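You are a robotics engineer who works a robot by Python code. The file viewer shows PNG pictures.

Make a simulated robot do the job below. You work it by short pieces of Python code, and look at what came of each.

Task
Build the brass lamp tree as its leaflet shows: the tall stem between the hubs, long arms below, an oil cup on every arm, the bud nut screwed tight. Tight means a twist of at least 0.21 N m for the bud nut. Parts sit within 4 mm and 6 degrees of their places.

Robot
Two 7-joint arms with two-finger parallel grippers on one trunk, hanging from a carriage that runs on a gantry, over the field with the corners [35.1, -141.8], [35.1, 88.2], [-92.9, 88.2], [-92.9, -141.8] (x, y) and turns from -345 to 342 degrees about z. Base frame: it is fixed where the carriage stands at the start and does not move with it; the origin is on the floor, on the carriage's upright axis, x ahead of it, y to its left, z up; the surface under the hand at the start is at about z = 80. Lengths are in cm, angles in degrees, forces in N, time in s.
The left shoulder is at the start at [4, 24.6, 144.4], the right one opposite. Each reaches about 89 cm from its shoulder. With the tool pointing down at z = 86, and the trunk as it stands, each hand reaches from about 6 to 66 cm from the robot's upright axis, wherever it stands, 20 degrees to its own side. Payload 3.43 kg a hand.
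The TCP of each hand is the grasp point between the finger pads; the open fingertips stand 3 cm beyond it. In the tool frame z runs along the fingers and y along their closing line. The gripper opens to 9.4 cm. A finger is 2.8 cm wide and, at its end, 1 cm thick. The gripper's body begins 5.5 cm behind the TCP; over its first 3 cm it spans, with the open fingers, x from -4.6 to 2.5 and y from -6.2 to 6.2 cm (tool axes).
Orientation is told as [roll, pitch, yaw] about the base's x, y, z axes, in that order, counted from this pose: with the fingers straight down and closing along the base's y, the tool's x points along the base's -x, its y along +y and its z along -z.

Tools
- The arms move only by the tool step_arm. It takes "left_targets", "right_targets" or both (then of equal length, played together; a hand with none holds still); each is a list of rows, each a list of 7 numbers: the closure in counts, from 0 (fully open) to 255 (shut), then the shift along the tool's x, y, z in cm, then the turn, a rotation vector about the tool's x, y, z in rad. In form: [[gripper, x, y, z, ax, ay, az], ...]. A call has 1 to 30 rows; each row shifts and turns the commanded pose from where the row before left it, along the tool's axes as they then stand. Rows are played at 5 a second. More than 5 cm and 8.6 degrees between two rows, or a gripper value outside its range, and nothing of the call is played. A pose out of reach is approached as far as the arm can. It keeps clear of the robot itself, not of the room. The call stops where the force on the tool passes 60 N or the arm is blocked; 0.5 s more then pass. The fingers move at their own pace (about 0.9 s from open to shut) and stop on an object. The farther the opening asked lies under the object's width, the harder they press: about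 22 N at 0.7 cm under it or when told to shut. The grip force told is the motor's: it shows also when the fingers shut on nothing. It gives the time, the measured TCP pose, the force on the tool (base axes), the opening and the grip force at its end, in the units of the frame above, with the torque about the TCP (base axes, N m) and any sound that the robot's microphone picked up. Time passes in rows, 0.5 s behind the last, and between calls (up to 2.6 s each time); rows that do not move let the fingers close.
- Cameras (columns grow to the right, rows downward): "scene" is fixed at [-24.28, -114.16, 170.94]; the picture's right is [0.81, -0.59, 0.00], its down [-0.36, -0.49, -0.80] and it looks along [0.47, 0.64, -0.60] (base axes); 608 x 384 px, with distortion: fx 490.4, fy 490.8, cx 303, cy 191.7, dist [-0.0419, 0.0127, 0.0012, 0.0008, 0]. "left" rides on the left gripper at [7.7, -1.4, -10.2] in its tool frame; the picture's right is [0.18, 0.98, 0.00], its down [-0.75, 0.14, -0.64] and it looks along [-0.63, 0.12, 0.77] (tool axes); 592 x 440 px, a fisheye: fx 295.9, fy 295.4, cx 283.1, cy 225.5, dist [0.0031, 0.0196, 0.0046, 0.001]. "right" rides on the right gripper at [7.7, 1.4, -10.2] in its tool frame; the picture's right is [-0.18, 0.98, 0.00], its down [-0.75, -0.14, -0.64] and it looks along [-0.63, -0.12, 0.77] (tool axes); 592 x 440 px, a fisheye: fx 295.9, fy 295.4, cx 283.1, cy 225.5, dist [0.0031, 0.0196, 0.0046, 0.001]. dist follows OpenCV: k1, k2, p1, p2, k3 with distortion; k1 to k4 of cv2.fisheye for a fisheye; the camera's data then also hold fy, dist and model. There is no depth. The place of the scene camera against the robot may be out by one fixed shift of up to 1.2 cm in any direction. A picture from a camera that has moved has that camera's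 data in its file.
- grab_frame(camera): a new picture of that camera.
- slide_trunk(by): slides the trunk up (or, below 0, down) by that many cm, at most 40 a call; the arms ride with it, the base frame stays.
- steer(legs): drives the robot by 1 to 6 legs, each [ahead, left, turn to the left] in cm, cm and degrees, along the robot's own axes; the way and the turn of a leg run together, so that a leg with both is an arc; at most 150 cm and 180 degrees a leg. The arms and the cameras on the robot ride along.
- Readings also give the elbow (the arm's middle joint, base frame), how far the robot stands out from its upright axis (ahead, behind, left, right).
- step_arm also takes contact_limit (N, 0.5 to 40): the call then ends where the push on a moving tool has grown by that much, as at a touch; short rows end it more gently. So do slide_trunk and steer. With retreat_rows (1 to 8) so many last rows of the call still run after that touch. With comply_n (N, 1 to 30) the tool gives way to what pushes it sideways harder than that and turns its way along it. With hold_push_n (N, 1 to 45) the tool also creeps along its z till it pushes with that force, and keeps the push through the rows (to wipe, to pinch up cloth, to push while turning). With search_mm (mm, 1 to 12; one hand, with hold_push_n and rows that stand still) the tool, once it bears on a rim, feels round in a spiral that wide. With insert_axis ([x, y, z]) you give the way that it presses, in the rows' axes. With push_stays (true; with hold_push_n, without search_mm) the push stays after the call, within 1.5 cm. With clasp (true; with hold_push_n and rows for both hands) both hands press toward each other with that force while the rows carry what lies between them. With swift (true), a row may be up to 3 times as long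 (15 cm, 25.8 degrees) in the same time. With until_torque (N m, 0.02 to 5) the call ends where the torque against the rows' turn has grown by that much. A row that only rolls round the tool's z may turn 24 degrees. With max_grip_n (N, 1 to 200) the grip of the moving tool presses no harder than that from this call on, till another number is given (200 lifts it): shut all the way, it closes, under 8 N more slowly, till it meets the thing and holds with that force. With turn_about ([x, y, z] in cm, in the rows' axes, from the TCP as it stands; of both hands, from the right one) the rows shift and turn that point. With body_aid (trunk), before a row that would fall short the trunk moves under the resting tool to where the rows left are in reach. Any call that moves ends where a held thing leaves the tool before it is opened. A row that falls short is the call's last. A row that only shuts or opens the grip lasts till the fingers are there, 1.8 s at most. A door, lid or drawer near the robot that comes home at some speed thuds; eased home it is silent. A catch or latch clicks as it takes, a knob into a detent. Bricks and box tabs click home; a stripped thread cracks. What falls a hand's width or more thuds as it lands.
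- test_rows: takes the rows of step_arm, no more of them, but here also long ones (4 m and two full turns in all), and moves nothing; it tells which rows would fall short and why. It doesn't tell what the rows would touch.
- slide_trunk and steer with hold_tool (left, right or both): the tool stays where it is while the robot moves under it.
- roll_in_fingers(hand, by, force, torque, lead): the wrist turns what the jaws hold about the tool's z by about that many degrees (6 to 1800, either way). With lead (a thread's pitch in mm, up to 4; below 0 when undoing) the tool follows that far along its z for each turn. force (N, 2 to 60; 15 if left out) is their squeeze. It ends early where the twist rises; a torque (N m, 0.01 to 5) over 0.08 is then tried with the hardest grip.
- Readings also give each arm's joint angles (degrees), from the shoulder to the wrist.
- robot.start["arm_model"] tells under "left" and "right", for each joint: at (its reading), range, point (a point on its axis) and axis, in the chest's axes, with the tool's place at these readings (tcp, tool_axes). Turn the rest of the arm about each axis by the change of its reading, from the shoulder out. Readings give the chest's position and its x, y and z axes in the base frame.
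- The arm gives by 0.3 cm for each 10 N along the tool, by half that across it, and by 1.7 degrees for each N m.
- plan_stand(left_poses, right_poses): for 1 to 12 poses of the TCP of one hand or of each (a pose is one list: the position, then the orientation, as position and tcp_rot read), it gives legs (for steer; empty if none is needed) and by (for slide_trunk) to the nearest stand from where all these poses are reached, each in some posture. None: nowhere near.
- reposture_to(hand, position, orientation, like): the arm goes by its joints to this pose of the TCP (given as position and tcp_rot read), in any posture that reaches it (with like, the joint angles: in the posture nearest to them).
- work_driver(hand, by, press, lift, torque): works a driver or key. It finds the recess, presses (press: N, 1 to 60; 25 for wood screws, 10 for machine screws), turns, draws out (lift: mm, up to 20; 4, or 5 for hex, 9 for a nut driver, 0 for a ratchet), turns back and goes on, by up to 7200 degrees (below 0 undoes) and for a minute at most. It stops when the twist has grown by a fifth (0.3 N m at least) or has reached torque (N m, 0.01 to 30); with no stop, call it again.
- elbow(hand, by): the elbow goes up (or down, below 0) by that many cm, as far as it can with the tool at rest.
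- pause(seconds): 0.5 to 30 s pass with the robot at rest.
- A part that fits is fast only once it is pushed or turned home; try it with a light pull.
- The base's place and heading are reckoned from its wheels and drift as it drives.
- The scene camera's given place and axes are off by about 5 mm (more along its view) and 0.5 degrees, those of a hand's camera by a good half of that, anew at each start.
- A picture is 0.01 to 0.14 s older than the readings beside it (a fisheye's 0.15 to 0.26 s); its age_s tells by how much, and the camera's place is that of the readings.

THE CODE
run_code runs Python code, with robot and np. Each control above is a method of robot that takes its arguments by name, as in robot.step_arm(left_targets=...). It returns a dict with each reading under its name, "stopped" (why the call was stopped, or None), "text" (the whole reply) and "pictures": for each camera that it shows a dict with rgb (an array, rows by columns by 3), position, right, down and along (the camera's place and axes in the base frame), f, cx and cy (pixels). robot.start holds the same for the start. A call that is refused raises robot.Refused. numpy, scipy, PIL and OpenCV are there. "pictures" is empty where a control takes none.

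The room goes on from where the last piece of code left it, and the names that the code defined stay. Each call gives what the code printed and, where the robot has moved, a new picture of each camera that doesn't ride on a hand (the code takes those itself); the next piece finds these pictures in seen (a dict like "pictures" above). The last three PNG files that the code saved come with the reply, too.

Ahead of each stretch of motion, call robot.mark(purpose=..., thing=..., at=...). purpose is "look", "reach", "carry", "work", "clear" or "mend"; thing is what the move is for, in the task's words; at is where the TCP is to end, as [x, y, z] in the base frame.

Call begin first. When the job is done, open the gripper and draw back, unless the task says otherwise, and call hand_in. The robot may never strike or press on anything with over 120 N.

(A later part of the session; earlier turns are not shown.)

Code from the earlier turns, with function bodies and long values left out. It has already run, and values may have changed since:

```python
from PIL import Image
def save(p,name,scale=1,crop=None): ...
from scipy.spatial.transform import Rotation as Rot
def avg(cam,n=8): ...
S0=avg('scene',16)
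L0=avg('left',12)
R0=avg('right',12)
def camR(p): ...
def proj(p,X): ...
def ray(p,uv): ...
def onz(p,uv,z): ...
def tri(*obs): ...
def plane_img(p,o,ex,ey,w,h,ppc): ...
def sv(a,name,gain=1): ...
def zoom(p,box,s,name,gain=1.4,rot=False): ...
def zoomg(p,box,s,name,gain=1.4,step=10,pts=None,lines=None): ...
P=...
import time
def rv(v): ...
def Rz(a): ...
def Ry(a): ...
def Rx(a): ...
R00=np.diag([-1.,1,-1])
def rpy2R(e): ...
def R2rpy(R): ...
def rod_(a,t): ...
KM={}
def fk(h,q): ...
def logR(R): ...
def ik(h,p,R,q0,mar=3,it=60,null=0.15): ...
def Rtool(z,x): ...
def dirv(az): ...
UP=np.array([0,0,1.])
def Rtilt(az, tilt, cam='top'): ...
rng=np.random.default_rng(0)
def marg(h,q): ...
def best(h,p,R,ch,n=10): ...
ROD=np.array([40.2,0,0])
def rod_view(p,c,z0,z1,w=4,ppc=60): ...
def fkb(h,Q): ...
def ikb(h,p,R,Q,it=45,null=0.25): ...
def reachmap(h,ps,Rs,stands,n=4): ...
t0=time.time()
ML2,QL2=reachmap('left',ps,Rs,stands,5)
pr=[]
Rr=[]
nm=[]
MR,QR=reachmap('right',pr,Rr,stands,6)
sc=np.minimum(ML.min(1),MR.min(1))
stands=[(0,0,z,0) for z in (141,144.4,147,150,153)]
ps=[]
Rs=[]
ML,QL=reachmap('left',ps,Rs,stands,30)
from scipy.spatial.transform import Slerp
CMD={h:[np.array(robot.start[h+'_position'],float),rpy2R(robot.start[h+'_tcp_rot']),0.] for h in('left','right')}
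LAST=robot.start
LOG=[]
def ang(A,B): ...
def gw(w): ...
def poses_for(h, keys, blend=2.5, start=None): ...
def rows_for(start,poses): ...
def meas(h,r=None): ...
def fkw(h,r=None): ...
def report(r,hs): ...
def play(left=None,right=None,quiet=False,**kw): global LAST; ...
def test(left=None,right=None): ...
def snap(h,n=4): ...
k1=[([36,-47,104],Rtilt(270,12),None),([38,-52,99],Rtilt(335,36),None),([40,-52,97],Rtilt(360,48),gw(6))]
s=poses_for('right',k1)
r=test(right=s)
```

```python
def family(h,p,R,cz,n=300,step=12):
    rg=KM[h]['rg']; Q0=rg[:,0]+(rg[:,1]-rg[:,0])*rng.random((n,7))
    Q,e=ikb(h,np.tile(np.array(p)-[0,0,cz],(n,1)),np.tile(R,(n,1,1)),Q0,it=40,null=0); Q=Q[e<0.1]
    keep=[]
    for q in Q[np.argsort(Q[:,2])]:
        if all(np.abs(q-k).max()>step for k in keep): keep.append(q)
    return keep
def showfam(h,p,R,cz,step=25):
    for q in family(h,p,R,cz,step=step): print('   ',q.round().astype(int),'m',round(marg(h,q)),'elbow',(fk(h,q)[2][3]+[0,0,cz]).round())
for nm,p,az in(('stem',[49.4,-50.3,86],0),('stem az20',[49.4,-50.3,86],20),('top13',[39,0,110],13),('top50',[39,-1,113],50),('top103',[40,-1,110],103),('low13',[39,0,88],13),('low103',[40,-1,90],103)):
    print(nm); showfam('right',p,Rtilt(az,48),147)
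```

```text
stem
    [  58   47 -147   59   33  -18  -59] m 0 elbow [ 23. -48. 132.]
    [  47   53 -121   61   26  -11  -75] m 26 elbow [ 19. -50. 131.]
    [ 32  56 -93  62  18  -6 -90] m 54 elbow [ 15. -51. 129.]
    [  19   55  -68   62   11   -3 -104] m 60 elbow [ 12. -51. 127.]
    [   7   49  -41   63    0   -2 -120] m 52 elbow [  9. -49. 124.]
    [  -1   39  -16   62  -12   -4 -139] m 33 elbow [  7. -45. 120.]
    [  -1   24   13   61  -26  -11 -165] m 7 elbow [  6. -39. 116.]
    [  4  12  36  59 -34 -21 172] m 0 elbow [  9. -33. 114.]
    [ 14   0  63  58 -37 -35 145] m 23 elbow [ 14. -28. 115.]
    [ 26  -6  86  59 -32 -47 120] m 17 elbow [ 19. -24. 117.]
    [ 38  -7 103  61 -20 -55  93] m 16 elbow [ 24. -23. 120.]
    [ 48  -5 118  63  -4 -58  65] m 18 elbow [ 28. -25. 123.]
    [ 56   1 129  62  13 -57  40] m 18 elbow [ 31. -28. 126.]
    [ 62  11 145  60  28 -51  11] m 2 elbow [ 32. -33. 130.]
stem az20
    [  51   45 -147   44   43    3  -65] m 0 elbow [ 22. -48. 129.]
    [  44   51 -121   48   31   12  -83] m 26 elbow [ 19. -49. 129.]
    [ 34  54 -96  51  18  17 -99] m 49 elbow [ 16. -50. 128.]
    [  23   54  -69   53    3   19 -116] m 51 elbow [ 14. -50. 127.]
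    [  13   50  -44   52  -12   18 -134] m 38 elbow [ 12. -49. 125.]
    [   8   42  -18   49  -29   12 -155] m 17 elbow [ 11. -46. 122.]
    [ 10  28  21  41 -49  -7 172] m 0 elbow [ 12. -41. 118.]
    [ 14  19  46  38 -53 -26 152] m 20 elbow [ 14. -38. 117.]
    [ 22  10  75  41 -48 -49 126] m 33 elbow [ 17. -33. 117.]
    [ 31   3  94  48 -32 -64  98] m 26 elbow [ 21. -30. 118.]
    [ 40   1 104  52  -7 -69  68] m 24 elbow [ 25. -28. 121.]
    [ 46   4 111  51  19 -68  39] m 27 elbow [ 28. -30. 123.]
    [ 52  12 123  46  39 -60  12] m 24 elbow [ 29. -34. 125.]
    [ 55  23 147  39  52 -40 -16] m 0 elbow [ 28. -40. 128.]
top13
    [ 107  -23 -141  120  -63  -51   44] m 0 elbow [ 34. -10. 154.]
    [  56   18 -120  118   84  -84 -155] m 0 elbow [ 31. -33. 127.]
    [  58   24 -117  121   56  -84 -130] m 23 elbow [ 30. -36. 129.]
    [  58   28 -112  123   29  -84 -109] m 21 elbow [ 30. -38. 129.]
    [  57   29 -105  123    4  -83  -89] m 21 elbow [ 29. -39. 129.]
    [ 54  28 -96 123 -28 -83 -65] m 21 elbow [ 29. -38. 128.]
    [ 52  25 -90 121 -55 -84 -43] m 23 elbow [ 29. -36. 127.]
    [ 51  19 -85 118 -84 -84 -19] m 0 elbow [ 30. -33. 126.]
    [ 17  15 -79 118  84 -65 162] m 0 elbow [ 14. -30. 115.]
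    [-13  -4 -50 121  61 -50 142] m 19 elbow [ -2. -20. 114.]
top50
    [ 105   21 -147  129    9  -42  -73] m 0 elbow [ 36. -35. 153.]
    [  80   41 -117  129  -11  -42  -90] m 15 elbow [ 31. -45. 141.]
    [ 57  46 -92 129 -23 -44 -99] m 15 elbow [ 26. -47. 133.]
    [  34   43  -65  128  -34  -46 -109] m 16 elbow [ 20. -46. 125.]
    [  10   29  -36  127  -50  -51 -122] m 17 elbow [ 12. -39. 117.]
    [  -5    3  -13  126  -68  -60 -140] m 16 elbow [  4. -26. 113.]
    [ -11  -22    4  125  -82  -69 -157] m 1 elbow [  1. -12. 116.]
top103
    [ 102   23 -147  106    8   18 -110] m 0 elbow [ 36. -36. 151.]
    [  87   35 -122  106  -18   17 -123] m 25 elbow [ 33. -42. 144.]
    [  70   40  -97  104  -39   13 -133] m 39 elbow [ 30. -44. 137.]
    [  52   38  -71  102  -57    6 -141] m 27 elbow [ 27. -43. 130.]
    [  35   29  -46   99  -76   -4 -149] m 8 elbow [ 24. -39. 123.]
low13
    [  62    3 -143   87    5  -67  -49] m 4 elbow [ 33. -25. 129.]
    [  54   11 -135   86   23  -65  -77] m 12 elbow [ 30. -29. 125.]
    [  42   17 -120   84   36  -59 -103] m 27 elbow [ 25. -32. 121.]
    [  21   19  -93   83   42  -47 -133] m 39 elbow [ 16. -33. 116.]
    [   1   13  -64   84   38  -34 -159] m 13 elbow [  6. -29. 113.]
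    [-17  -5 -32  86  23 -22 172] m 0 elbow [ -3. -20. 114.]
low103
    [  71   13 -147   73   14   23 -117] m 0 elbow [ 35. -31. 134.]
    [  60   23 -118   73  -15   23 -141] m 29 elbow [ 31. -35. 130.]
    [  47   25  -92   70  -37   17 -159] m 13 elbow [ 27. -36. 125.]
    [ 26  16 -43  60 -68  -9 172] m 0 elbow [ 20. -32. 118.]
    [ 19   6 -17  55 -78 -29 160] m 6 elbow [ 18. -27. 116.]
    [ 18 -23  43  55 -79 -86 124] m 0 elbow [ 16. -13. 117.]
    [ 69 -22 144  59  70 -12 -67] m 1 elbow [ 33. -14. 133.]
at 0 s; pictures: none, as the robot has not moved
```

```python
def chest(): return np.array(LAST['chest position'])
def qnow(h): return np.array(LAST[h+'_joint angles'],float)
def jpath(h,q1,q0=None,n=9):
    q0=qnow(h) if q0 is None else q0
    for s in np.linspace(0,1,n):
        x,R,P,A=fk(h,q0+(q1-q0)*s); print(round(s,2),x+chest(),'z',R[:,2],'x',R[:,0],'elbow',(P[3]+chest()).round())
p1=np.array([42,-51.5,96.]);R1=Rtilt(0,48)
q1,e=ik('right',p1-chest(),R1,[22,60,-80,85,15,-10,-95],null=0); print(q1,e); jpath('right',q1); print(R2rpy(R1))
```

```text
[ 21.06  82.31 -79.21  97.55  16.77 -14.09 -95.69] 2.9463666065342524e-13
0.0 [ 34.83 -40.43 111.9 ] z [-0. -0. -1.] x [-1. -0.  0.] elbow [ 18. -53. 158.]
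0.12 [ 36.56 -43.75 110.95] z [ 0.13  0.05 -0.99] x [-0.93 -0.34 -0.14] elbow [ 14. -55. 157.]
0.25 [ 37.84 -46.88 109.68] z [ 0.26  0.09 -0.96] x [-0.73 -0.64 -0.25] elbow [ 11. -56. 155.]
0.38 [ 38.7  -49.57 107.99] z [ 0.38  0.09 -0.92] x [-0.43 -0.87 -0.26] elbow [  9. -57. 153.]
0.5 [ 39.29 -51.61 105.86] z [ 0.48  0.09 -0.87] x [-0.08 -0.99 -0.14] elbow [  7. -58. 150.]
0.62 [ 39.75 -52.83 103.4 ] z [ 0.57  0.07 -0.82] x [ 0.24 -0.97  0.09] elbow [  6. -58. 147.]
0.75 [ 40.27 -53.17 100.77] z [ 0.64  0.04 -0.77] x [ 0.5  -0.78  0.37] elbow [  6. -59. 144.]
0.88 [ 40.99 -52.68  98.22] z [ 0.69  0.02 -0.72] x [ 0.65 -0.45  0.61] elbow [  6. -58. 140.]
1.0 [ 42.  -51.5  96. ] z [ 0.74 -0.   -0.67] x [0.67 0.   0.74] elbow [  7. -58. 138.]
[  0.  48. 180.]
at 0 s; pictures: none, as the robot has not moved
```

```python
def repo(h,p,R,like=None,quiet=False):
    global LAST
    kw=dict(hand=h,position=list(map(float,p)),orientation=list(map(float,R2rpy(R))))
    if like is not None: kw['like']=list(map(float,like))
    r=robot.reposture_to(**kw); LAST=r; CMD[h][0]=np.array(p,float); CMD[h][1]=R.copy()
    LOG.append((r,{h:[np.copy(x) for x in CMD[h]] for h in CMD}))
    if not quiet: report(r,[h])
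    return r
robot.mark(purpose='reach',thing='short stem',at=[49.5,-50.3,86])
r=repo('right',p1,R1,[28,80,-88,97,18,-14,-92]); print(r['text'])
R1p=snap('right',8)
def mount(p,key):
    t,R=p[key]; return R.T@(np.array(p['position'])-t), np.degrees(logR((camR(p)@R).T@(camR(R0)@R00)))
for p in (R0,R1p):
    for k in('cmd','meas','fk'): print(k,*mount(p,k))
zoomg(R1p,(0,0,592,440),2,'a.png',1.4,step=20)
```

```text
t 5.1 stopped: None chest [-0.07, 0.04, 144.32] []
right cmd [ 42.  -51.5  96. ] meas-cmd [ 0.08 -0.08 -0.01] [-0.07 -0.2   0.13] fk-cmd [ 0.    0.03 -0.02] [-0.05 -0.2   0.17]
   F [0.3, -0.1, 0.2] T [0.02, 0.01, 0.01] w 9.41 fg 0.0 q [ 26  82 -85  98  18 -14 -95]
time: 5.1
left_position: [53.0, -5.35, 112.84]
left_tcp_rot: [-0.1, 0.1, 0.0]
left_ft_force: [0.1, -0.6, 0.1]
left_ft_torque: [0.0, 0.02, -0.03]
left_grip_width: 9.4
left_finger_force: 0.0
left_joint angles: [35.9, -16.0, -32.9, 75.8, 18.0, -115.1, 19.1]
left_elbow: [25.07, 13.76, 120.07]
right_position: [42.08, -51.58, 95.99]
right_tcp_rot: [0.1, 48.2, -179.8]
right_ft_force: [0.3, -0.1, 0.2]
right_ft_torque: [0.02, 0.01, 0.01]
right_grip_width: 9.41
right_finger_force: 0.0
right_joint angles: [26.2, 82.4, -85.1, 97.5, 17.7, -14.1, -95.3]
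right_elbow: [7.39, -57.92, 137.74]
trunk travel left (down, up): [-59.7, 18.4]
robot x, y, heading: [-0.12, -0.23, -0.2]
stands out: [58.0, 9.4, 31.7, 64.0]
chest position: [-0.07, 0.04, 144.32]
chest axes: [[1.0, 0.0, 0.0001], [0.0, 1.0, 0.0], [-0.0001, 0.0, 1.0]]
cmd [  7.5    1.45 -10.29] [0. 0. 0.]
meas [  7.5    1.45 -10.29] [0. 0. 0.]
fk [  7.55   1.42 -10.27] [-0.01 -0.01  0.09]
cmd [  7.72   1.47 -10.12] [ 0.    0.17 -0.21]
meas [  7.7    1.4  -10.17] [-0.05 -0.03 -0.08]
fk [  7.77   1.51 -10.12] [-0.09 -0.03 -0.06]
at 5 s; pictures: scene, a.png
```

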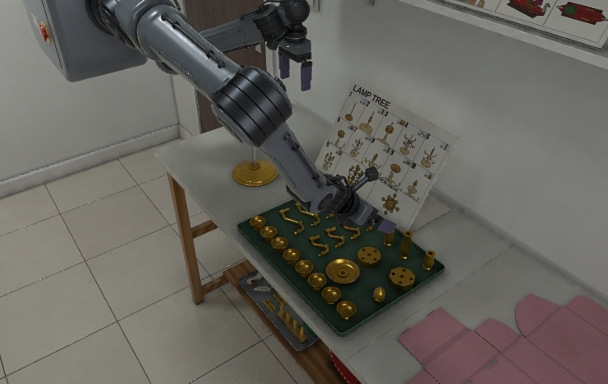

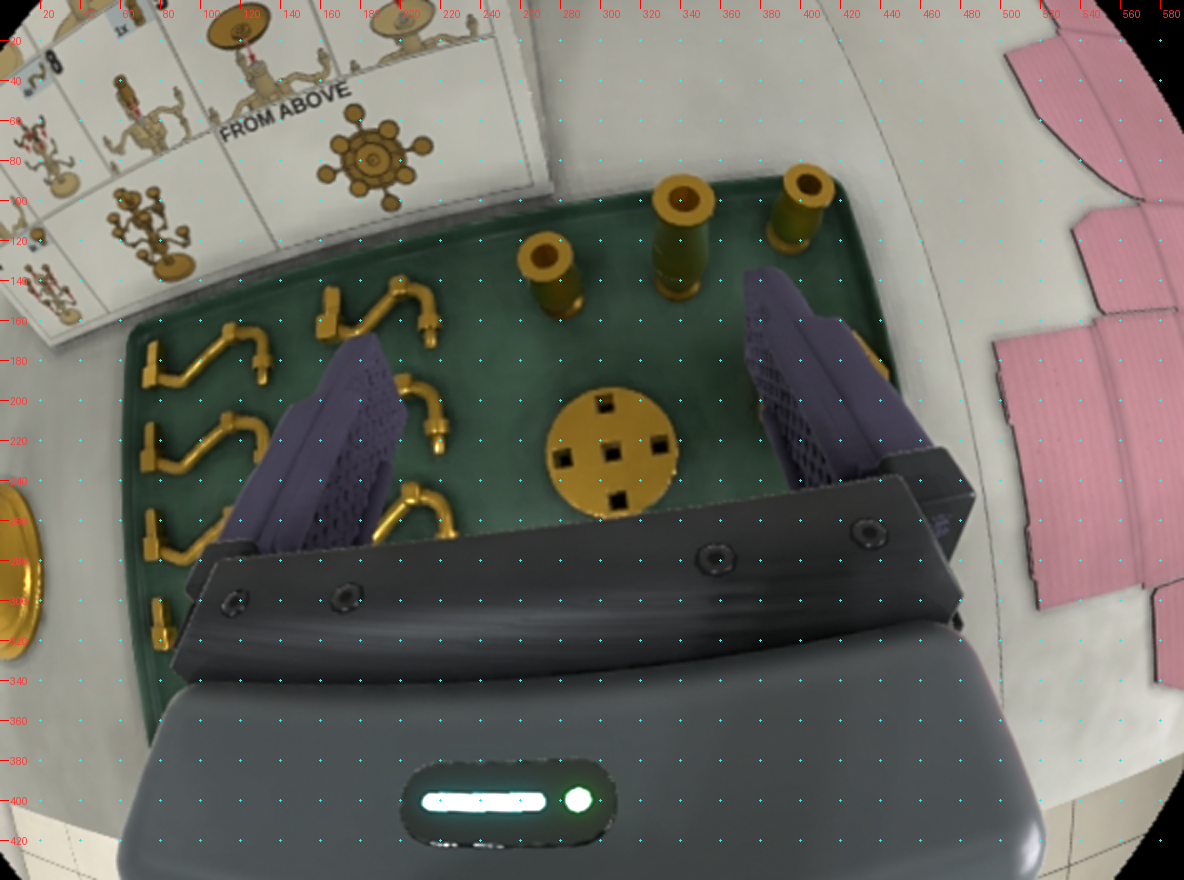

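```python
zoomg(R1p,(245,70,430,270),6,'a.png',1.4)
zoomg(R1p,(55,125,245,335),6,'b.png',1.4)
```

```text
at 5 s; pictures: a.png, b.png
```

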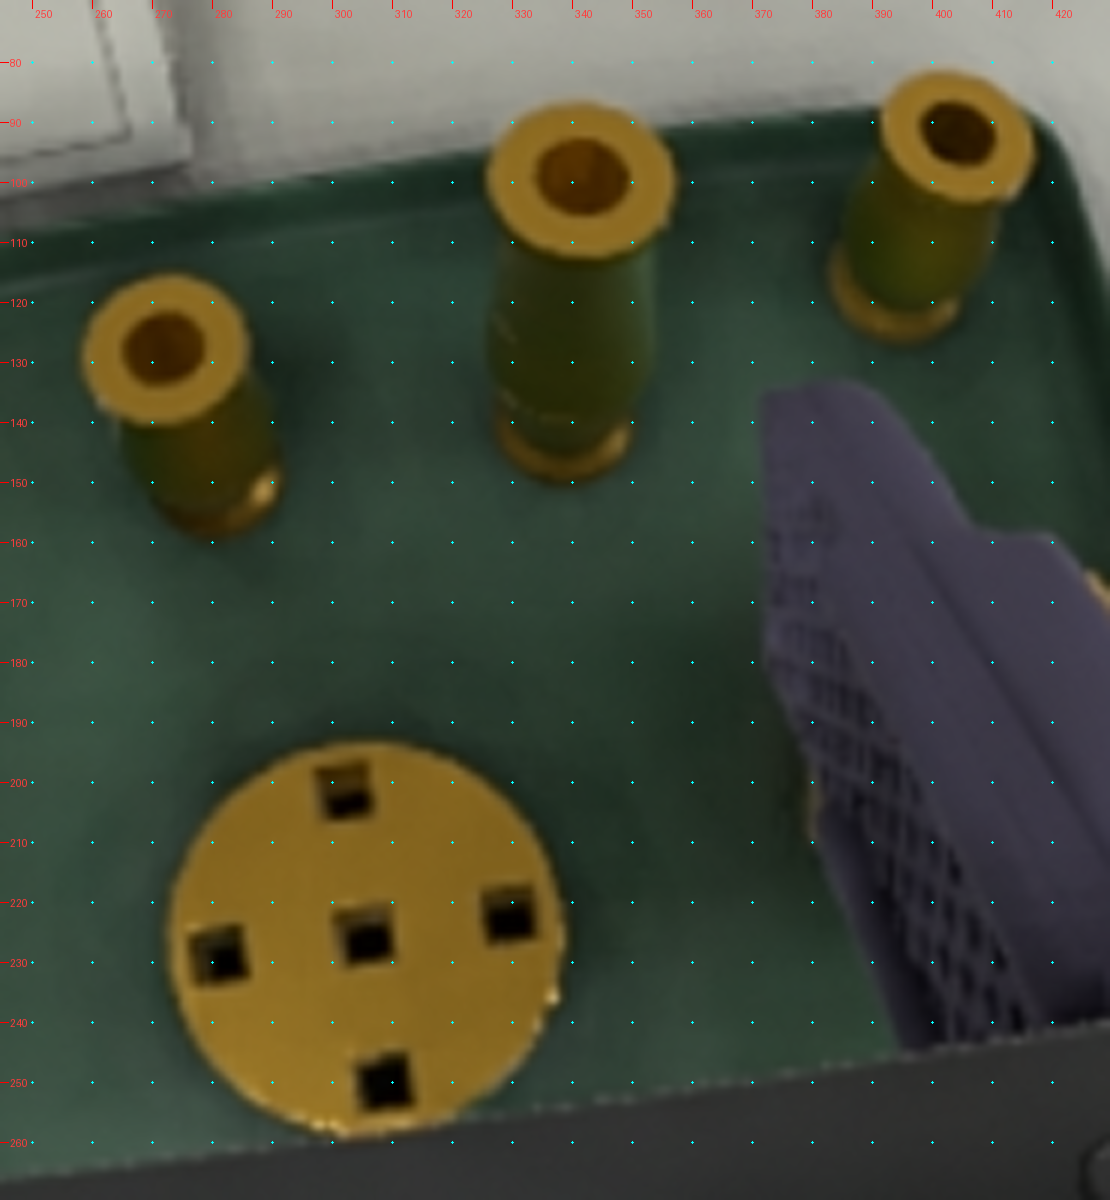

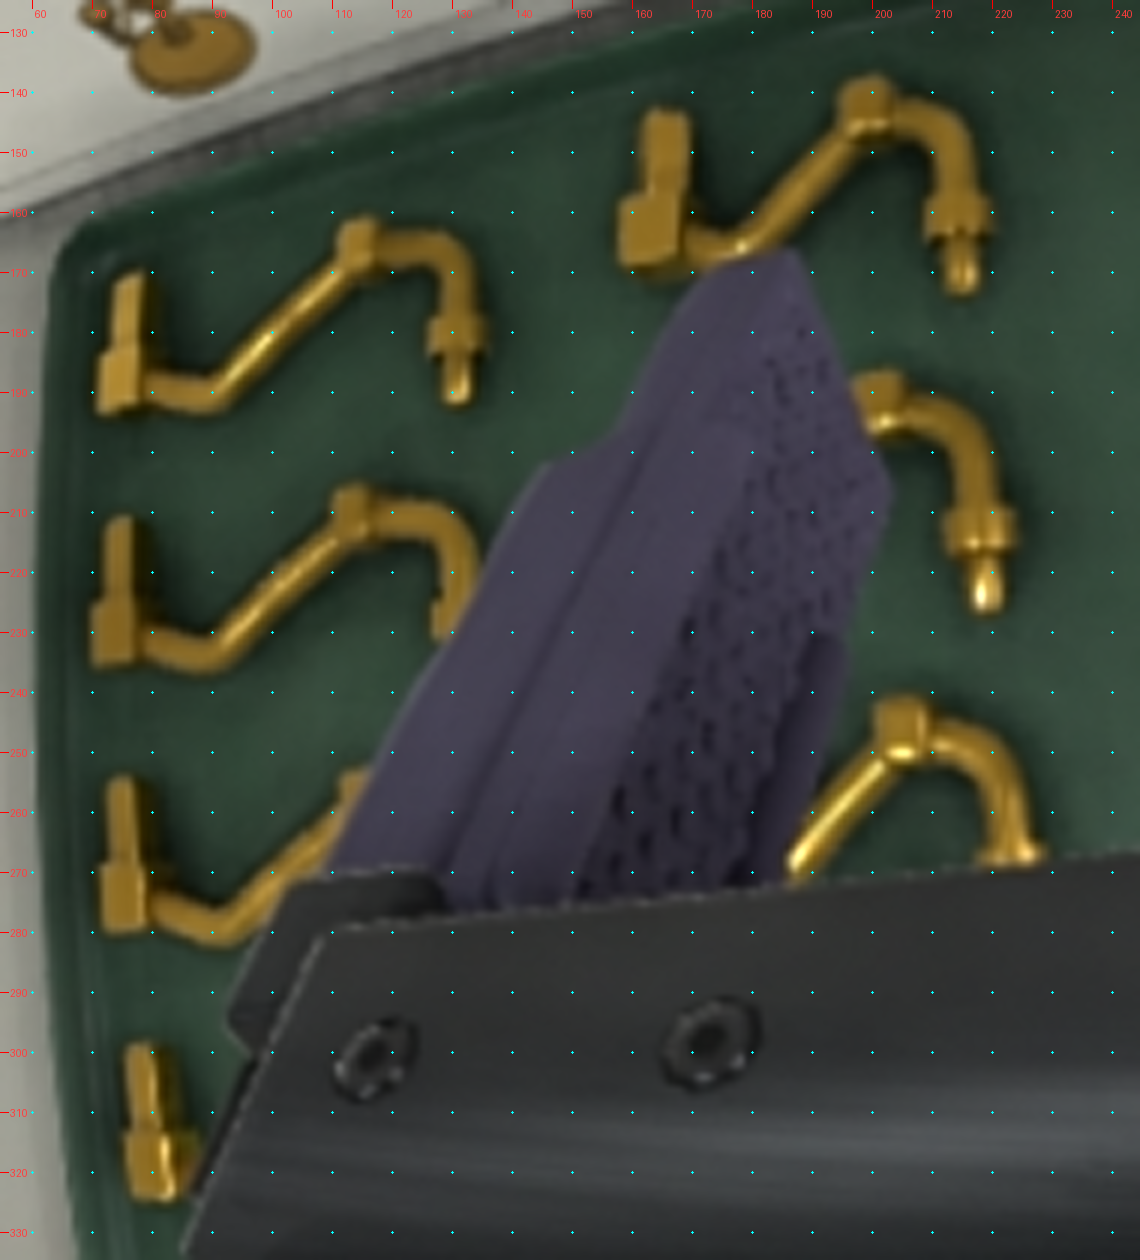

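```python
def tiles(items,name,s=10,half=16,gain=2.0,cols=4,marks=None):
    ims=[]
    for it in items:
        p,(u,v)=it[:2]; u0,v0=int(round(u))-half,int(round(v))-half
        zoomg(p,(max(u0,0),max(v0,0),u0+2*half,v0+2*half),s,'_t.png',gain,step=5,pts=it[2] if len(it)>2 else None); ims.append(Image.open('_t.png').copy())
    W=2*half*s; im=Image.new('RGB',(W*min(cols,len(ims)),W*((len(ims)+cols-1)//cols)))
    for i,t in enumerate(ims): im.paste(t,((i%cols)*W,(i//cols)*W))
    import os; os.remove('_t.png'); im.save(name)
tiles([(R1p,(117,301)),(R1p,(173,298)),(R1p,(357,279)),(R1p,(434,266)),(L0,(125,290)),(L0,(200,303)),(L0,(381,320)),(L0,(438,321))],'a.png',gain=3)
tiles([(R1p,(187,180)),(R1p,(378,150)),(L0,(185,165)),(L0,(372,195))],'b.png',s=8,half=38,gain=2.2,cols=2)
```

```text
at 5 s; pictures: a.png, b.png
```

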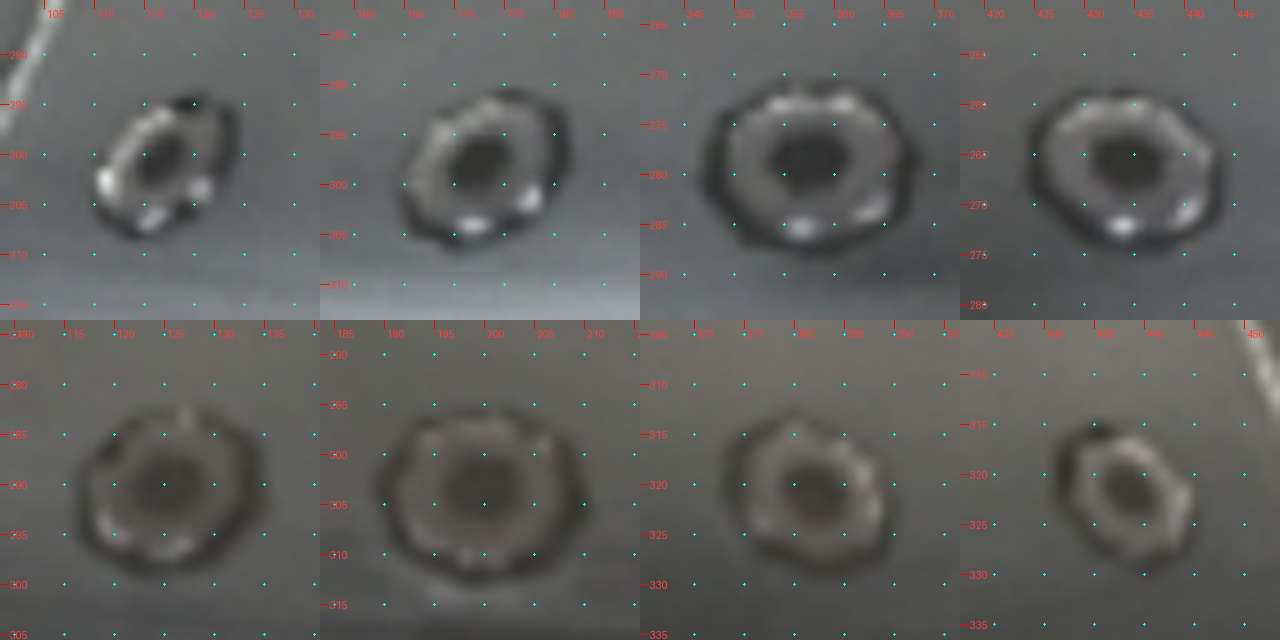

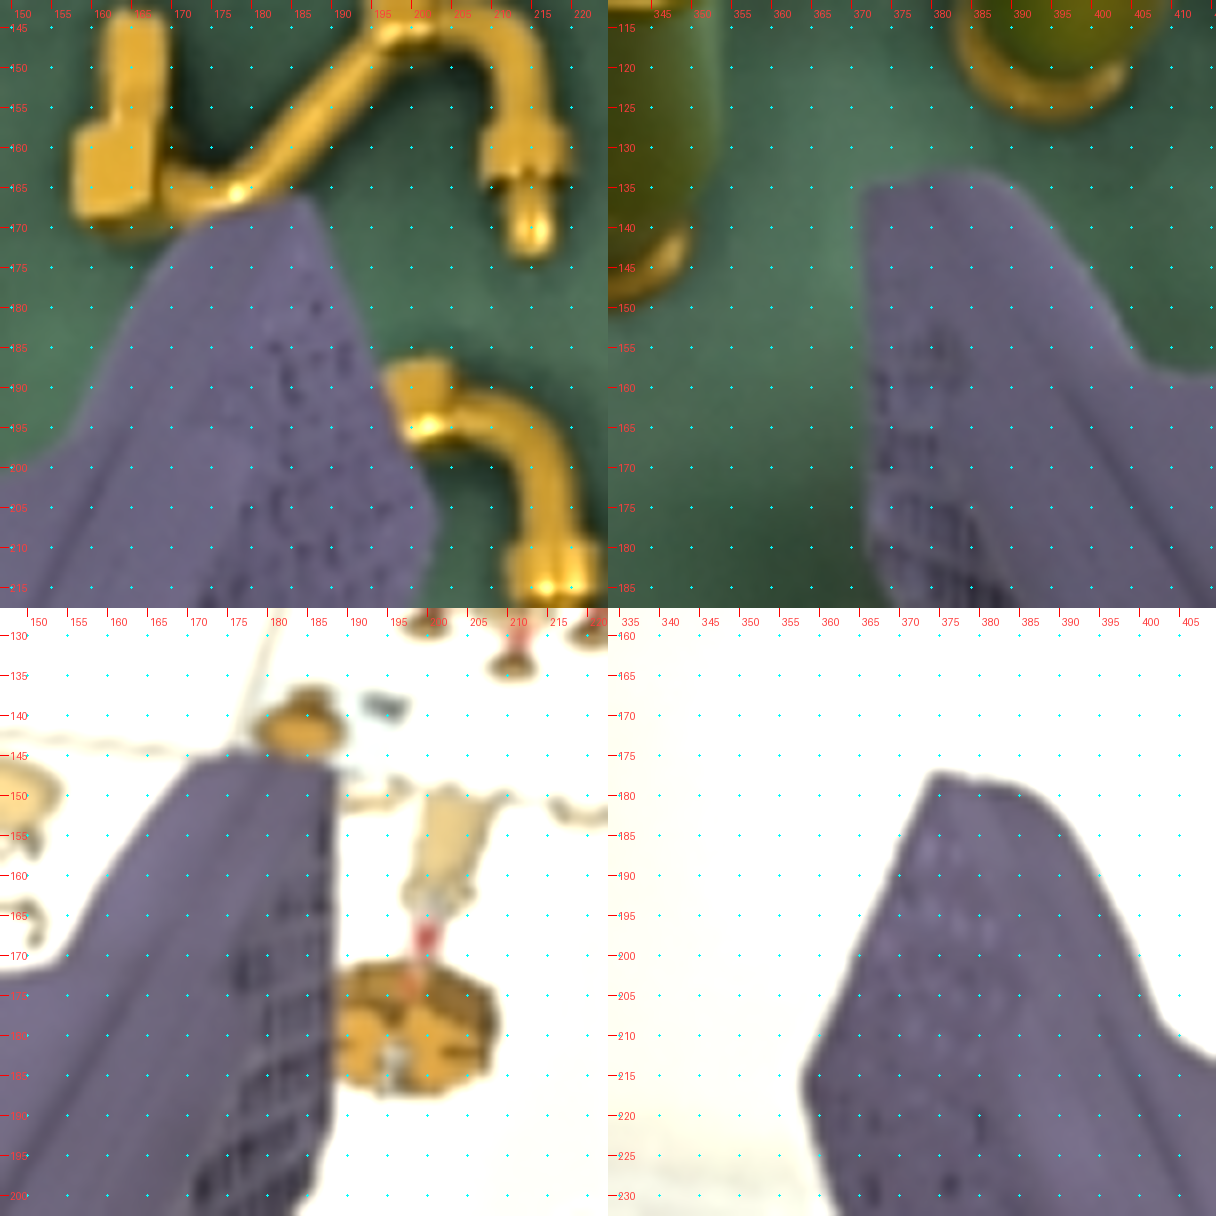

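```python
from scipy.optimize import least_squares
NOMP={'right':np.array([7.7,1.4,-10.2]),'left':np.array([7.7,-1.4,-10.2])}
NOMR={'right':camR(R0)@R00,'left':camR(L0)@meas('left',robot.start)[1]}   # rows: cam axes in the tool frame
print(NOMR)
MNT={'right':np.zeros(6),'left':np.zeros(6),'scene':np.zeros(6)}
def fuse(p):
    h=p['hand']; Rc=camR(p).T@NOMR[h]; tc=np.array(p['position'])-Rc@NOMP[h]
    Rm=Rot.from_matrix(np.array([Rc,p['meas'][1],p['fk'][1]])).mean().as_matrix()
    return (tc+p['meas'][0]+p['fk'][0])/3,Rm
def camfrom(p,t,R,m):
    h=p['hand']; M=NOMR[h]@rv(np.radians(m[3:])).T@R.T; q=dict(p); q['position']=t+R@(NOMP[h]+m[:3]); q['right'],q['down'],q['along']=M; return q
def cal(p,m=None,d=None):
    if 'hand' not in p:
        m=MNT['scene'] if m is None else m; q=dict(p); q['position']=np.array(p['position'])+m[:3]; q['right'],q['down'],q['along']=camR(p)@rv(np.radians(m[3:])).T; return q
    m=MNT[p['hand']] if m is None else m
    if 'fused' not in p: p['fused']=fuse(p)
    t,R=p['fused']; d=p.get('d',np.zeros(6)) if d is None else d
    return camfrom(p,t+d[:3],rv(np.radians(d[3:]))@R,m)
def toolcam(p,m=None): return camfrom(p,np.zeros(3),np.eye(3),MNT[p['hand']] if m is None else m)
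V={'S0':S0,'R0':R0,'L0':L0,'R1':R1p}
OBS={}
def ob(name,view,uv,s=0.3): OBS.setdefault(name,{})[view]=(np.array(uv,float),s)
inv={id(v):k for k,v in V.items()}
for k,o in P.items():
    if 'LR' in k or 'blk' in k or k=='nut tip': continue
    for p,uv in o: ob(k,inv[id(p)],uv,0.7 if k=='rod foot' else 0.3)
ob('hubA c','R1',(305.3,225.4)); ob('hubA +x','R1',(302.0,201.4)); ob('hubA -x','R1',(308.7,249.9)); ob('hubA +y','R1',(281.1,228.8)); ob('hubA -y','R1',(329.4,222.0))
ob('stem1','R1',(272.0,127.7)); ob('stem2','R1',(341.7,99.2)); ob('stem3','R1',(404.3,91.9)); ob('stem2','S0',(407.6,233.0)); ob('stem3','S0',(430,252.7))
for n,d in {'L1':{'R0':(406.4,62),'R1':(79.3,318.8),'S0':(281.6,211)},'L2':{'R0':(406.8,99.3),'R1':(75,274.5),'S0':(297.2,203.6)},'L3':{'R0':(406.3,133.3),'R1':(73.5,230),'L0':(158.7,15.5),'S0':(312.5,196.8)},'L4':{'R1':(74.3,188),'L0':(156.3,54.5),'S0':(327,190.2)},
 'S1':{'R0':(305.3,71.5),'S0':(311.3,237.8)},'S2':{'R0':(311.5,109),'S0':(327.3,229.6)},'S3':{'R0':(316.2,143.5),'L0':(71.5,17),'S0':(342.8,222)},'S4':{'R0':(320,175),'L0':(73,54),'R1':(162.6,163.2),'S0':(357.5,214.3)}}.items():
    for v,uv in d.items(): ob(n+' blk',v,uv,0.6 if v=='S0' else 0.4)
ob('L3 knob','L0',(113.4,25),.7);ob('L3 knob','R0',(363,145.5),.7);ob('L3 knob','R1',(113,210),.7)
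ob('L4 knob','L0',(113.2,63),.7);ob('L4 knob','R0',(363.8,176),.7);ob('L4 knob','R1',(114,165.3),.7)
SCREW={'right':[(116.7,300.6),(172.7,298.0),(357.4,278.4),(434.3,265.8)],'left':[(125.3,290.0),(200.0,303.0),(381.9,320.8),(438.3,321.6)]}
TIP={'right':[(187.3,165.8),(371.0,134.7),(203.5,206),(371.5,180.5)],'left':[(188.3,146.3),(374.0,177.0),(188,191),(357.5,215.5)]}
PT={}; GP=np.array([2.55,-6.3,4.0,2.2,1.3,3.0,4.7])
def bundle(show=True):
    global GP
    names=[k for k in OBS if len(OBS[k])>1]; hv=[k for k in V if 'hand' in V[k]]
    X0=[PT[k] if k in PT else tri(*[(cal(V[v]),o[0]) for v,o in OBS[k].items()])[0] for k in names]
    x0=np.r_[MNT['right'],MNT['left'],MNT['scene'],GP,np.concatenate([V[k].get('d',np.zeros(6)) for k in hv]),np.ravel(X0)]
    byv={v:([i for i,k in enumerate(names) if v in OBS[k]]) for v in V}
    def un(x): return {'right':x[:6],'left':x[6:12],'scene':x[12:18]},x[18:25],dict(zip(hv,x[25:25+6*len(hv)].reshape(-1,6))),x[25+6*len(hv):].reshape(-1,3)
    def res(x,det=False):
        m,g,d,X=un(x); r=[]; D={}
        for v,p in V.items():
            i=byv[v]
            if not i: continue
            c=cal(p,m[p.get('hand','scene')],d.get(v)); uv=np.array([OBS[names[j]][v][0] for j in i]); s=np.array([OBS[names[j]][v][1] for j in i])
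            e=proj(c,X[i])-uv; D[v]=e; r.append((e/s[:,None]).ravel())
        for h,p in(('right',R0),('left',L0)):
            c=toolcam(p,m[h]); e=proj(c,[[g[0],y,g[1]] for y in(-g[2],-g[3],g[3],g[2])])-SCREW[h]; D['screw'+h]=e; r.append(e.ravel()/0.3)
            e=proj(c,[[g[4],-g[6],g[5]],[g[4],g[6],g[5]],[-g[4],-g[6],g[5]],[-g[4],g[6],g[5]]])-TIP[h]; D['tip'+h]=e; r.append((e/np.array([.7,.7,1.5,1.5])[:,None]).ravel())
            r.append(m[h]/[.25,.25,.25,.3,.3,.3])
        r.append(m['scene']/[.8,.8,.8,.5,.5,.5]); r.append([(g[0]-2.5)/.15,(g[4]-1.35)/.1,(g[5]-3)/.08,(g[6]-4.7)/.04])
        for v in hv: r.append(d[v]/[.04,.04,.04,.06,.06,.06])
        return D if det else np.concatenate(r)
    s=least_squares(res,x0,loss='soft_l1',f_scale=2); m,g,d,X=un(s.x); GP=g.copy()
    C=np.sqrt(np.diag(np.linalg.inv(s.jac.T@s.jac))); mc,_,_,XC=un(C)
    for k in m: MNT[k]=m[k].copy()
    for v in hv: V[v]['d']=d[v].copy()
    for k,x in zip(names,X): PT[k]=x.copy()
    if show:
        for k in m: print(k,m[k],'+-',mc[k])
        print('gp',g,'cost',round(s.cost,1),len(s.fun)-len(s.x)); print({k:round(float(np.sqrt((e**2).mean())),2) for k,e in res(s.x,True).items()})
        for v in hv: print(v,d[v],end='; ')
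        print()
        for k,x,c in zip(names,X,XC):
            if show is True or any(w in k for w in show): print(k,x,c)
bundle()
```

```text
{'right': array([[-0.18,  0.98,  0.  ],
       [-0.75, -0.14, -0.64],
       [-0.63, -0.12,  0.77]]), 'left': array([[ 0.18,  0.98, -0.  ],
       [-0.75,  0.14, -0.64],
       [-0.63,  0.12,  0.77]])}
right [-0.31  0.05 -0.01 -0.05 -0.36 -0.13] +- [0.07 0.03 0.12 0.07 0.12 0.09]
left [ 0.18  0.05  0.3  -0.04 -0.11 -0.24] +- [0.08 0.03 0.12 0.09 0.16 0.13]
scene [-0.68 -0.68  0.37 -0.11 -0.05 -0.15] +- [0.51 0.45 0.54 0.19 0.29 0.17]
gp [ 2.42 -6.33  3.87  2.13  1.33  2.96  4.72] cost 25.4 88
{'S0': 0.15, 'R0': 0.17, 'L0': 0.12, 'R1': 0.15, 'screwright': 0.08, 'tipright': 0.5, 'screwleft': 0.14, 'tipleft': 0.44}
R0 [ 0.02  0.   -0.02 -0.06 -0.01  0.23]; L0 [ 0.    0.   -0.    0.01 -0.    0.  ]; R1 [-0.02 -0.    0.02  0.07  0.01 -0.18]; 
hubA c [ 42.95 -51.87  82.03] [0.08 0.05 0.19]
hubA -x [ 40.72 -51.87  82.08] [0.07 0.05 0.18]
hubA +x [ 45.17 -51.88  82.03] [0.08 0.05 0.19]
hubA +y [ 42.96 -49.67  82.05] [0.07 0.04 0.18]
hubA -y [ 42.93 -54.06  82.08] [0.08 0.05 0.19]
hubB c [ 44.26 -62.3   82.13] [0.1  0.08 0.2 ]
hubB 1 [ 43.12 -60.41  82.11] [0.1  0.08 0.2 ]
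hubB 2 [ 42.4  -63.46  82.09] [0.1  0.09 0.2 ]
hubB 3 [ 45.47 -64.18  82.1 ] [0.11 0.09 0.2 ]
hubB 4 [ 46.15 -61.18  82.11] [0.11 0.08 0.2 ]
dish [ 34.11 -51.82  80.84] [0.08 0.06 0.2 ]
stem1 [ 51.45 -50.35  85.1 ] [0.11 0.05 0.19]
cup0 [ 26.44 -62.16  82.66] [0.09 0.1  0.2 ]
cup1 [ 26.43 -56.71  82.66] [0.08 0.08 0.2 ]
rod foot [40.94  1.02 81.91] [0.38 0.93 0.91]
stem2 [ 51.48 -56.36  88.1 ] [0.13 0.06 0.2 ]
stem3 [ 53.37 -62.8   85.16] [0.13 0.09 0.19]
L1 blk [ 35.44 -23.07  81.02] [0.09 0.12 0.21]
L2 blk [ 41.02 -23.14  81.11] [0.09 0.13 0.22]
L3 blk [ 46.6  -23.21  81.17] [0.09 0.07 0.16]
L4 blk [ 52.15 -23.25  81.17] [0.1  0.08 0.16]
S1 blk [ 35.43 -37.4   81.2 ] [0.1  0.07 0.31]
S2 blk [ 41.01 -37.35  81.19] [0.13 0.07 0.32]
S3 blk [ 46.5  -37.39  81.27] [0.1  0.07 0.19]
S4 blk [ 52.11 -37.43  81.27] [0.1  0.06 0.17]
L3 knob [ 47.99 -30.22  81.1 ] [0.1  0.08 0.18]
L4 knob [ 53.6  -30.26  81.1 ] [0.12 0.09 0.19]
at 5 s; pictures: none, as the robot has not moved
```

```python
Rg=Rtilt(0,50); gpt=np.array([51.45,-50.35,83.4]); pg=gpt-1.2*Rg[:,2]
s=poses_for('right',[(pg-4*Rg[:,2],Rg,gw(4.4),3),(pg,Rg,None,1.6)])
test(right=s)
r=play(right=s)
V['R2']=R2p=snap('right',6)
c=cal(R2p)
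zoomg(R2p,(150,40,450,290),4,'a.png',1.4,pts=proj(c,[PT['stem1'],PT['stem2'],PT['stem3'],PT['stem1']-[0,0,5]]))
```

```text
test n=9: every row is in reach
t 7.3 stopped: None chest [-0.08, 0.04, 144.31] []
right cmd [ 50.53 -50.35  84.17] meas-cmd [ 0.05  0.19 -0.07] [0.19 0.1  0.23] fk-cmd [-0.1   0.12 -0.25] [0.19 0.2  0.07]
   F [0.6, -0.3, -1.2] T [-0.02, -0.01, 0.0] w 4.47 fg 0.1 q [ 28  55 -83  61  17  -4 -95]
at 7 s; pictures: scene, a.png
```

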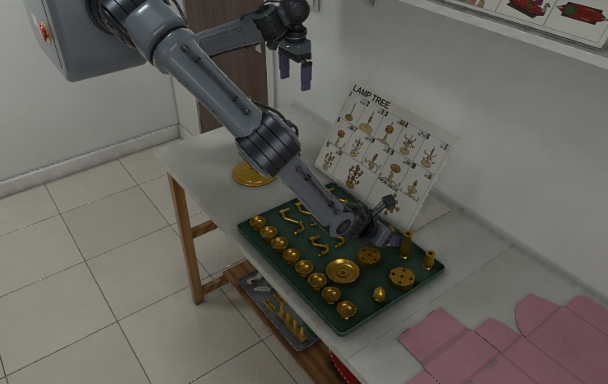

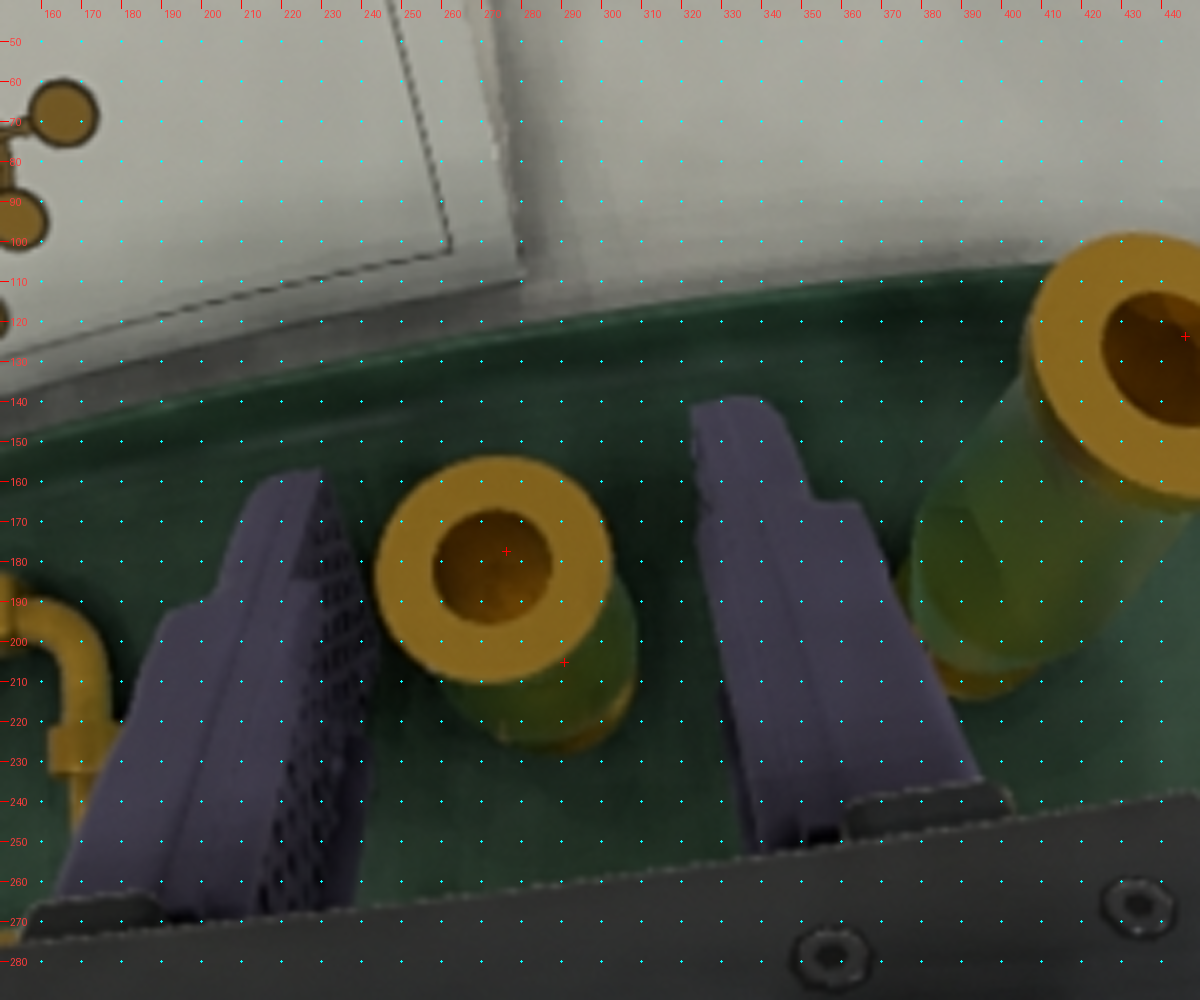

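```python
from scipy.ndimage import map_coordinates, gaussian_filter1d
def chan(p,kind='brass'):
    a=np.asarray(p['rgb'],float)
    return {'brass':a[...,0]-a[...,2],'r':a[...,0],'lum':a@[.3,.59,.11],'b':a[...,2]}[kind]
def samp(img,uv): return map_coordinates(img,[uv[...,1],uv[...,0]],order=3,mode='nearest',prefilter=True)
def basis(n):
    n=np.array(n,float); n/=np.linalg.norm(n); a=np.array([1.,0,0]) if abs(n[0])<.9 else np.array([0,1.,0]); e1=a-n*(a@n); e1/=np.linalg.norm(e1); return e1,np.cross(n,e1),n
def fit_circle(c,C,r,sign=-1,win=0.25,kind='r',n=UP,arc=(0,360),fixr=False,it=3):
    # sign -1: darker outside
    img=chan(c,kind); e1,e2,n=basis(n); C=np.array(C,float); th=np.radians(np.linspace(arc[0],arc[1],72,endpoint=False)); D=np.cos(th)[:,None]*e1+np.sin(th)[:,None]*e2
    for k in range(it):
        t=np.linspace(-win,win,61); X=C+D[:,None]*(r+t)[None,:,None]; g=sign*np.gradient(gaussian_filter1d(samp(img,proj(c,X)),1.5,axis=1),axis=1)
        i=g.argmax(1); gm=g.max(1); w=np.clip(g-0.6*gm[:,None],0,None)*(abs(np.arange(61)[None]-i[:,None])<10); tt=(w*t).sum(1)/(w.sum(1)+1e-9)
        ok=(gm>0.3*np.percentile(gm,80))&(i>1)&(i<59); xy=np.c_[np.cos(th),np.sin(th)][ok]*(r+tt[ok])[:,None]
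        s=least_squares(lambda x:np.hypot(*(xy-x[:2]).T)-(r if fixr else x[2]),[0,0,r],loss='cauchy',f_scale=0.015)
        C=C+s.x[0]*e1+s.x[1]*e2; r=r if fixr else s.x[2]; win=max(win*0.7,0.15)
    return C,r,float(np.median(np.abs(s.fun))),int(ok.sum())
def stemfit(v,name,uv=None):
    c=cal(V[v]); C=PT[name] if uv is None else onz(c,uv,PT[name][2])
    a=fit_circle(c,C,1.2,-1); b=fit_circle(c,a[0],0.6,1); print(v,name,a,b); return proj(c,(a[0]+b[0])/2)
ob('stem1','R2',stemfit('R2','stem1',(273,181.5)),0.2); ob('stem2','R2',stemfit('R2','stem2',(442,130)),0.25)
for n in('stem1','stem2','stem3'): ob(n,'R1',stemfit('R1',n),0.2)
for v in('R0','R1','R2'):
    p=V[v]; h=p['hand']; Rc=camR(p).T@NOMR[h]; tc=np.array(p['position'])-Rc@NOMP[h]
    print(v,'cam',tc-p['cmd'][0],np.degrees(logR(Rc@p['cmd'][1].T)),'meas',p['meas'][0]-p['cmd'][0],np.degrees(logR(p['meas'][1]@p['cmd'][1].T)),'fk',p['fk'][0]-p['cmd'][0],np.degrees(logR(p['fk'][1]@p['cmd'][1].T)))
bundle(['stem','hubA c'])
```

```text
R2 stem1 (array([ 51.33, -50.18,  85.1 ]), np.float64(1.2056069446600057), 0.004260014591635608, 72) (array([ 51.33, -50.19,  85.1 ]), np.float64(0.6106775195336095), 0.003607968989471244, 72)
R2 stem2 (array([ 51.31, -56.18,  88.1 ]), np.float64(1.1963014369063394), 0.0032200628701699596, 57) (array([ 51.31, -56.18,  88.1 ]), np.float64(0.6098415982452722), 0.002204716531466089, 72)
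R1 stem1 (array([ 51.48, -50.33,  85.1 ]), np.float64(1.2166861647705587), 0.013062230966253141, 72) (array([ 51.47, -50.33,  85.1 ]), np.float64(0.6053742839825794), 0.010091078651718877, 72)
R1 stem2 (array([ 51.5 , -56.34,  88.1 ]), np.float64(1.216501842815586), 0.008381838454392332, 49) (array([ 51.5 , -56.35,  88.1 ]), np.float64(0.6047347113586907), 0.006984919373607179, 72)
R1 stem3 (array([ 53.38, -62.8 ,  85.16]), np.float64(1.218963319339928), 0.01034846819287738, 44) (array([ 53.39, -62.8 ,  85.16]), np.float64(0.5969869670469531), 0.009378402039704525, 72)
R0 cam [0.2  0.05 0.09] [0. 0. 0.] meas [0. 0. 0.] [0. 0. 0.] fk [0.05 0.04 0.02] [-0.01  0.01  0.09]
R1 cam [ 0.1  -0.1  -0.03] [-0.16 -0.17  0.15] meas [ 0.08 -0.08 -0.01] [-0.07 -0.2   0.13] fk [ 0.    0.03 -0.02] [-0.05 -0.2   0.17]
R2 cam [ 0.07 -0.11 -0.03] [0.14 0.2  0.15] meas [ 0.05  0.19 -0.07] [0.19 0.1  0.23] fk [-0.1   0.12 -0.25] [0.19 0.2  0.07]
right [-0.26  0.06  0.   -0.03 -0.43 -0.12] +- [0.07 0.03 0.12 0.07 0.12 0.09]
left [ 0.23  0.04  0.32 -0.04 -0.15 -0.23] +- [0.08 0.03 0.12 0.09 0.16 0.13]
scene [-0.57 -0.48  0.23 -0.1  -0.06 -0.15] +- [0.5  0.4  0.52 0.18 0.29 0.17]
gp [ 2.42 -6.29  3.9   2.14  1.34  3.01  4.73] cost 32.7 92
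{'S0': 0.15, 'R0': 0.16, 'L0': 0.13, 'R1': 0.15, 'R2': 0.07, 'screwright': 0.09, 'tipright': 0.43, 'screwleft': 0.14, 'tipleft': 0.56}
R0 [ 0.01  0.02 -0.03 -0.03  0.01  0.26]; L0 [-0.  0. -0.  0.  0. -0.]; R1 [-0.06  0.05 -0.01  0.13  0.02 -0.19]; R2 [ 0.05 -0.09  0.04 -0.01  0.01  0.02]; 
hubA c [ 42.9  -51.81  82.11] [0.07 0.05 0.17]
stem1 [ 51.41 -50.28  85.15] [0.09 0.04 0.16]
stem2 [ 51.39 -56.27  88.17] [0.08 0.05 0.14]
stem3 [ 53.29 -62.71  85.22] [0.11 0.08 0.17]
at 7 s; pictures: none, as the robot has not moved
```

```python
def hold(h,n=1,g=None): return [(CMD[h][0].copy(),CMD[h][1].copy(),CMD[h][2] if g is None else g)]*n
def in_tool(p,X): t,R=p['fused']; d=p.get('d',np.zeros(6)); return (rv(np.radians(d[3:]))@R).T@(np.array(X)-t-d[:3])
print(in_tool(R2p,PT['stem1']))
r=play(right=hold('right',1,255))
G1=snap('right',4)
c=cal(G1,d=R2p['d']); a=fit_circle(c,PT['stem1'],1.2,-1); b=fit_circle(c,a[0],0.6,1); print(a,b)
ROD=np.array([40.9,1.0,0])
pw=ROD+dirv(103)*12.5+UP*113.5; Rw=Rtilt(283,20,'low')
sl=poses_for('left',[([50,6,116],Rtilt(-35,8,'low'),None),(pw,Rw,None)])
test(left=sl)
showfam('left',pw,Rw,144.3)
zoomg(G1,(150,40,450,290),3,'a.png',1.4)
```

```text
[ 1.34 -0.09 -0.05]
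t 8.2 stopped: None chest [-0.08, 0.04, 144.31] []
right cmd [ 50.53 -50.35  84.17] meas-cmd [ 0.14 -0.03  0.06] [0.19 0.1  0.23] fk-cmd [-0.02  0.11 -0.08] [0.2  0.09 0.06]
   F [0.2, 0.1, -0.1] T [0.02, -0.01, 0.01] w 2.78 fg 22.8 q [ 28  55 -83  61  17  -4 -95]
(array([ 51.47, -50.36,  85.15]), np.float64(1.2207173094058148), 0.003588332718340581, 72) (array([ 51.47, -50.36,  85.15]), np.float64(0.620319261665422), 0.0038367619419799603, 70)
test n=13: left hand would fall short: row 2, 3, 4, 5, 6, 7, 8, 9, 10, 11, 12 (row 2: the arm would meet the robot's body; short by 1.4 cm and 4.0 degrees; another posture of the arm reaches the last pose; with body_aid the robot looks for a place from which the rows are in reach)
    [ 124   33 -147  129  -25    0   96] m 0 elbow [ 30.  41. 159.]
    [ 105   47 -121  128  -48   -4   90] m 16 elbow [ 29.  47. 149.]
    [ 84  51 -95 127 -64  -8  86] m 17 elbow [ 28.  49. 142.]
    [ 63  49 -69 126 -80 -12  83] m 4 elbow [ 26.  48. 134.]
    [-56 147  33 129 -25   0  96] m 0 elbow [ 30.  42. 159.]
at 8 s; pictures: scene, a.png
```

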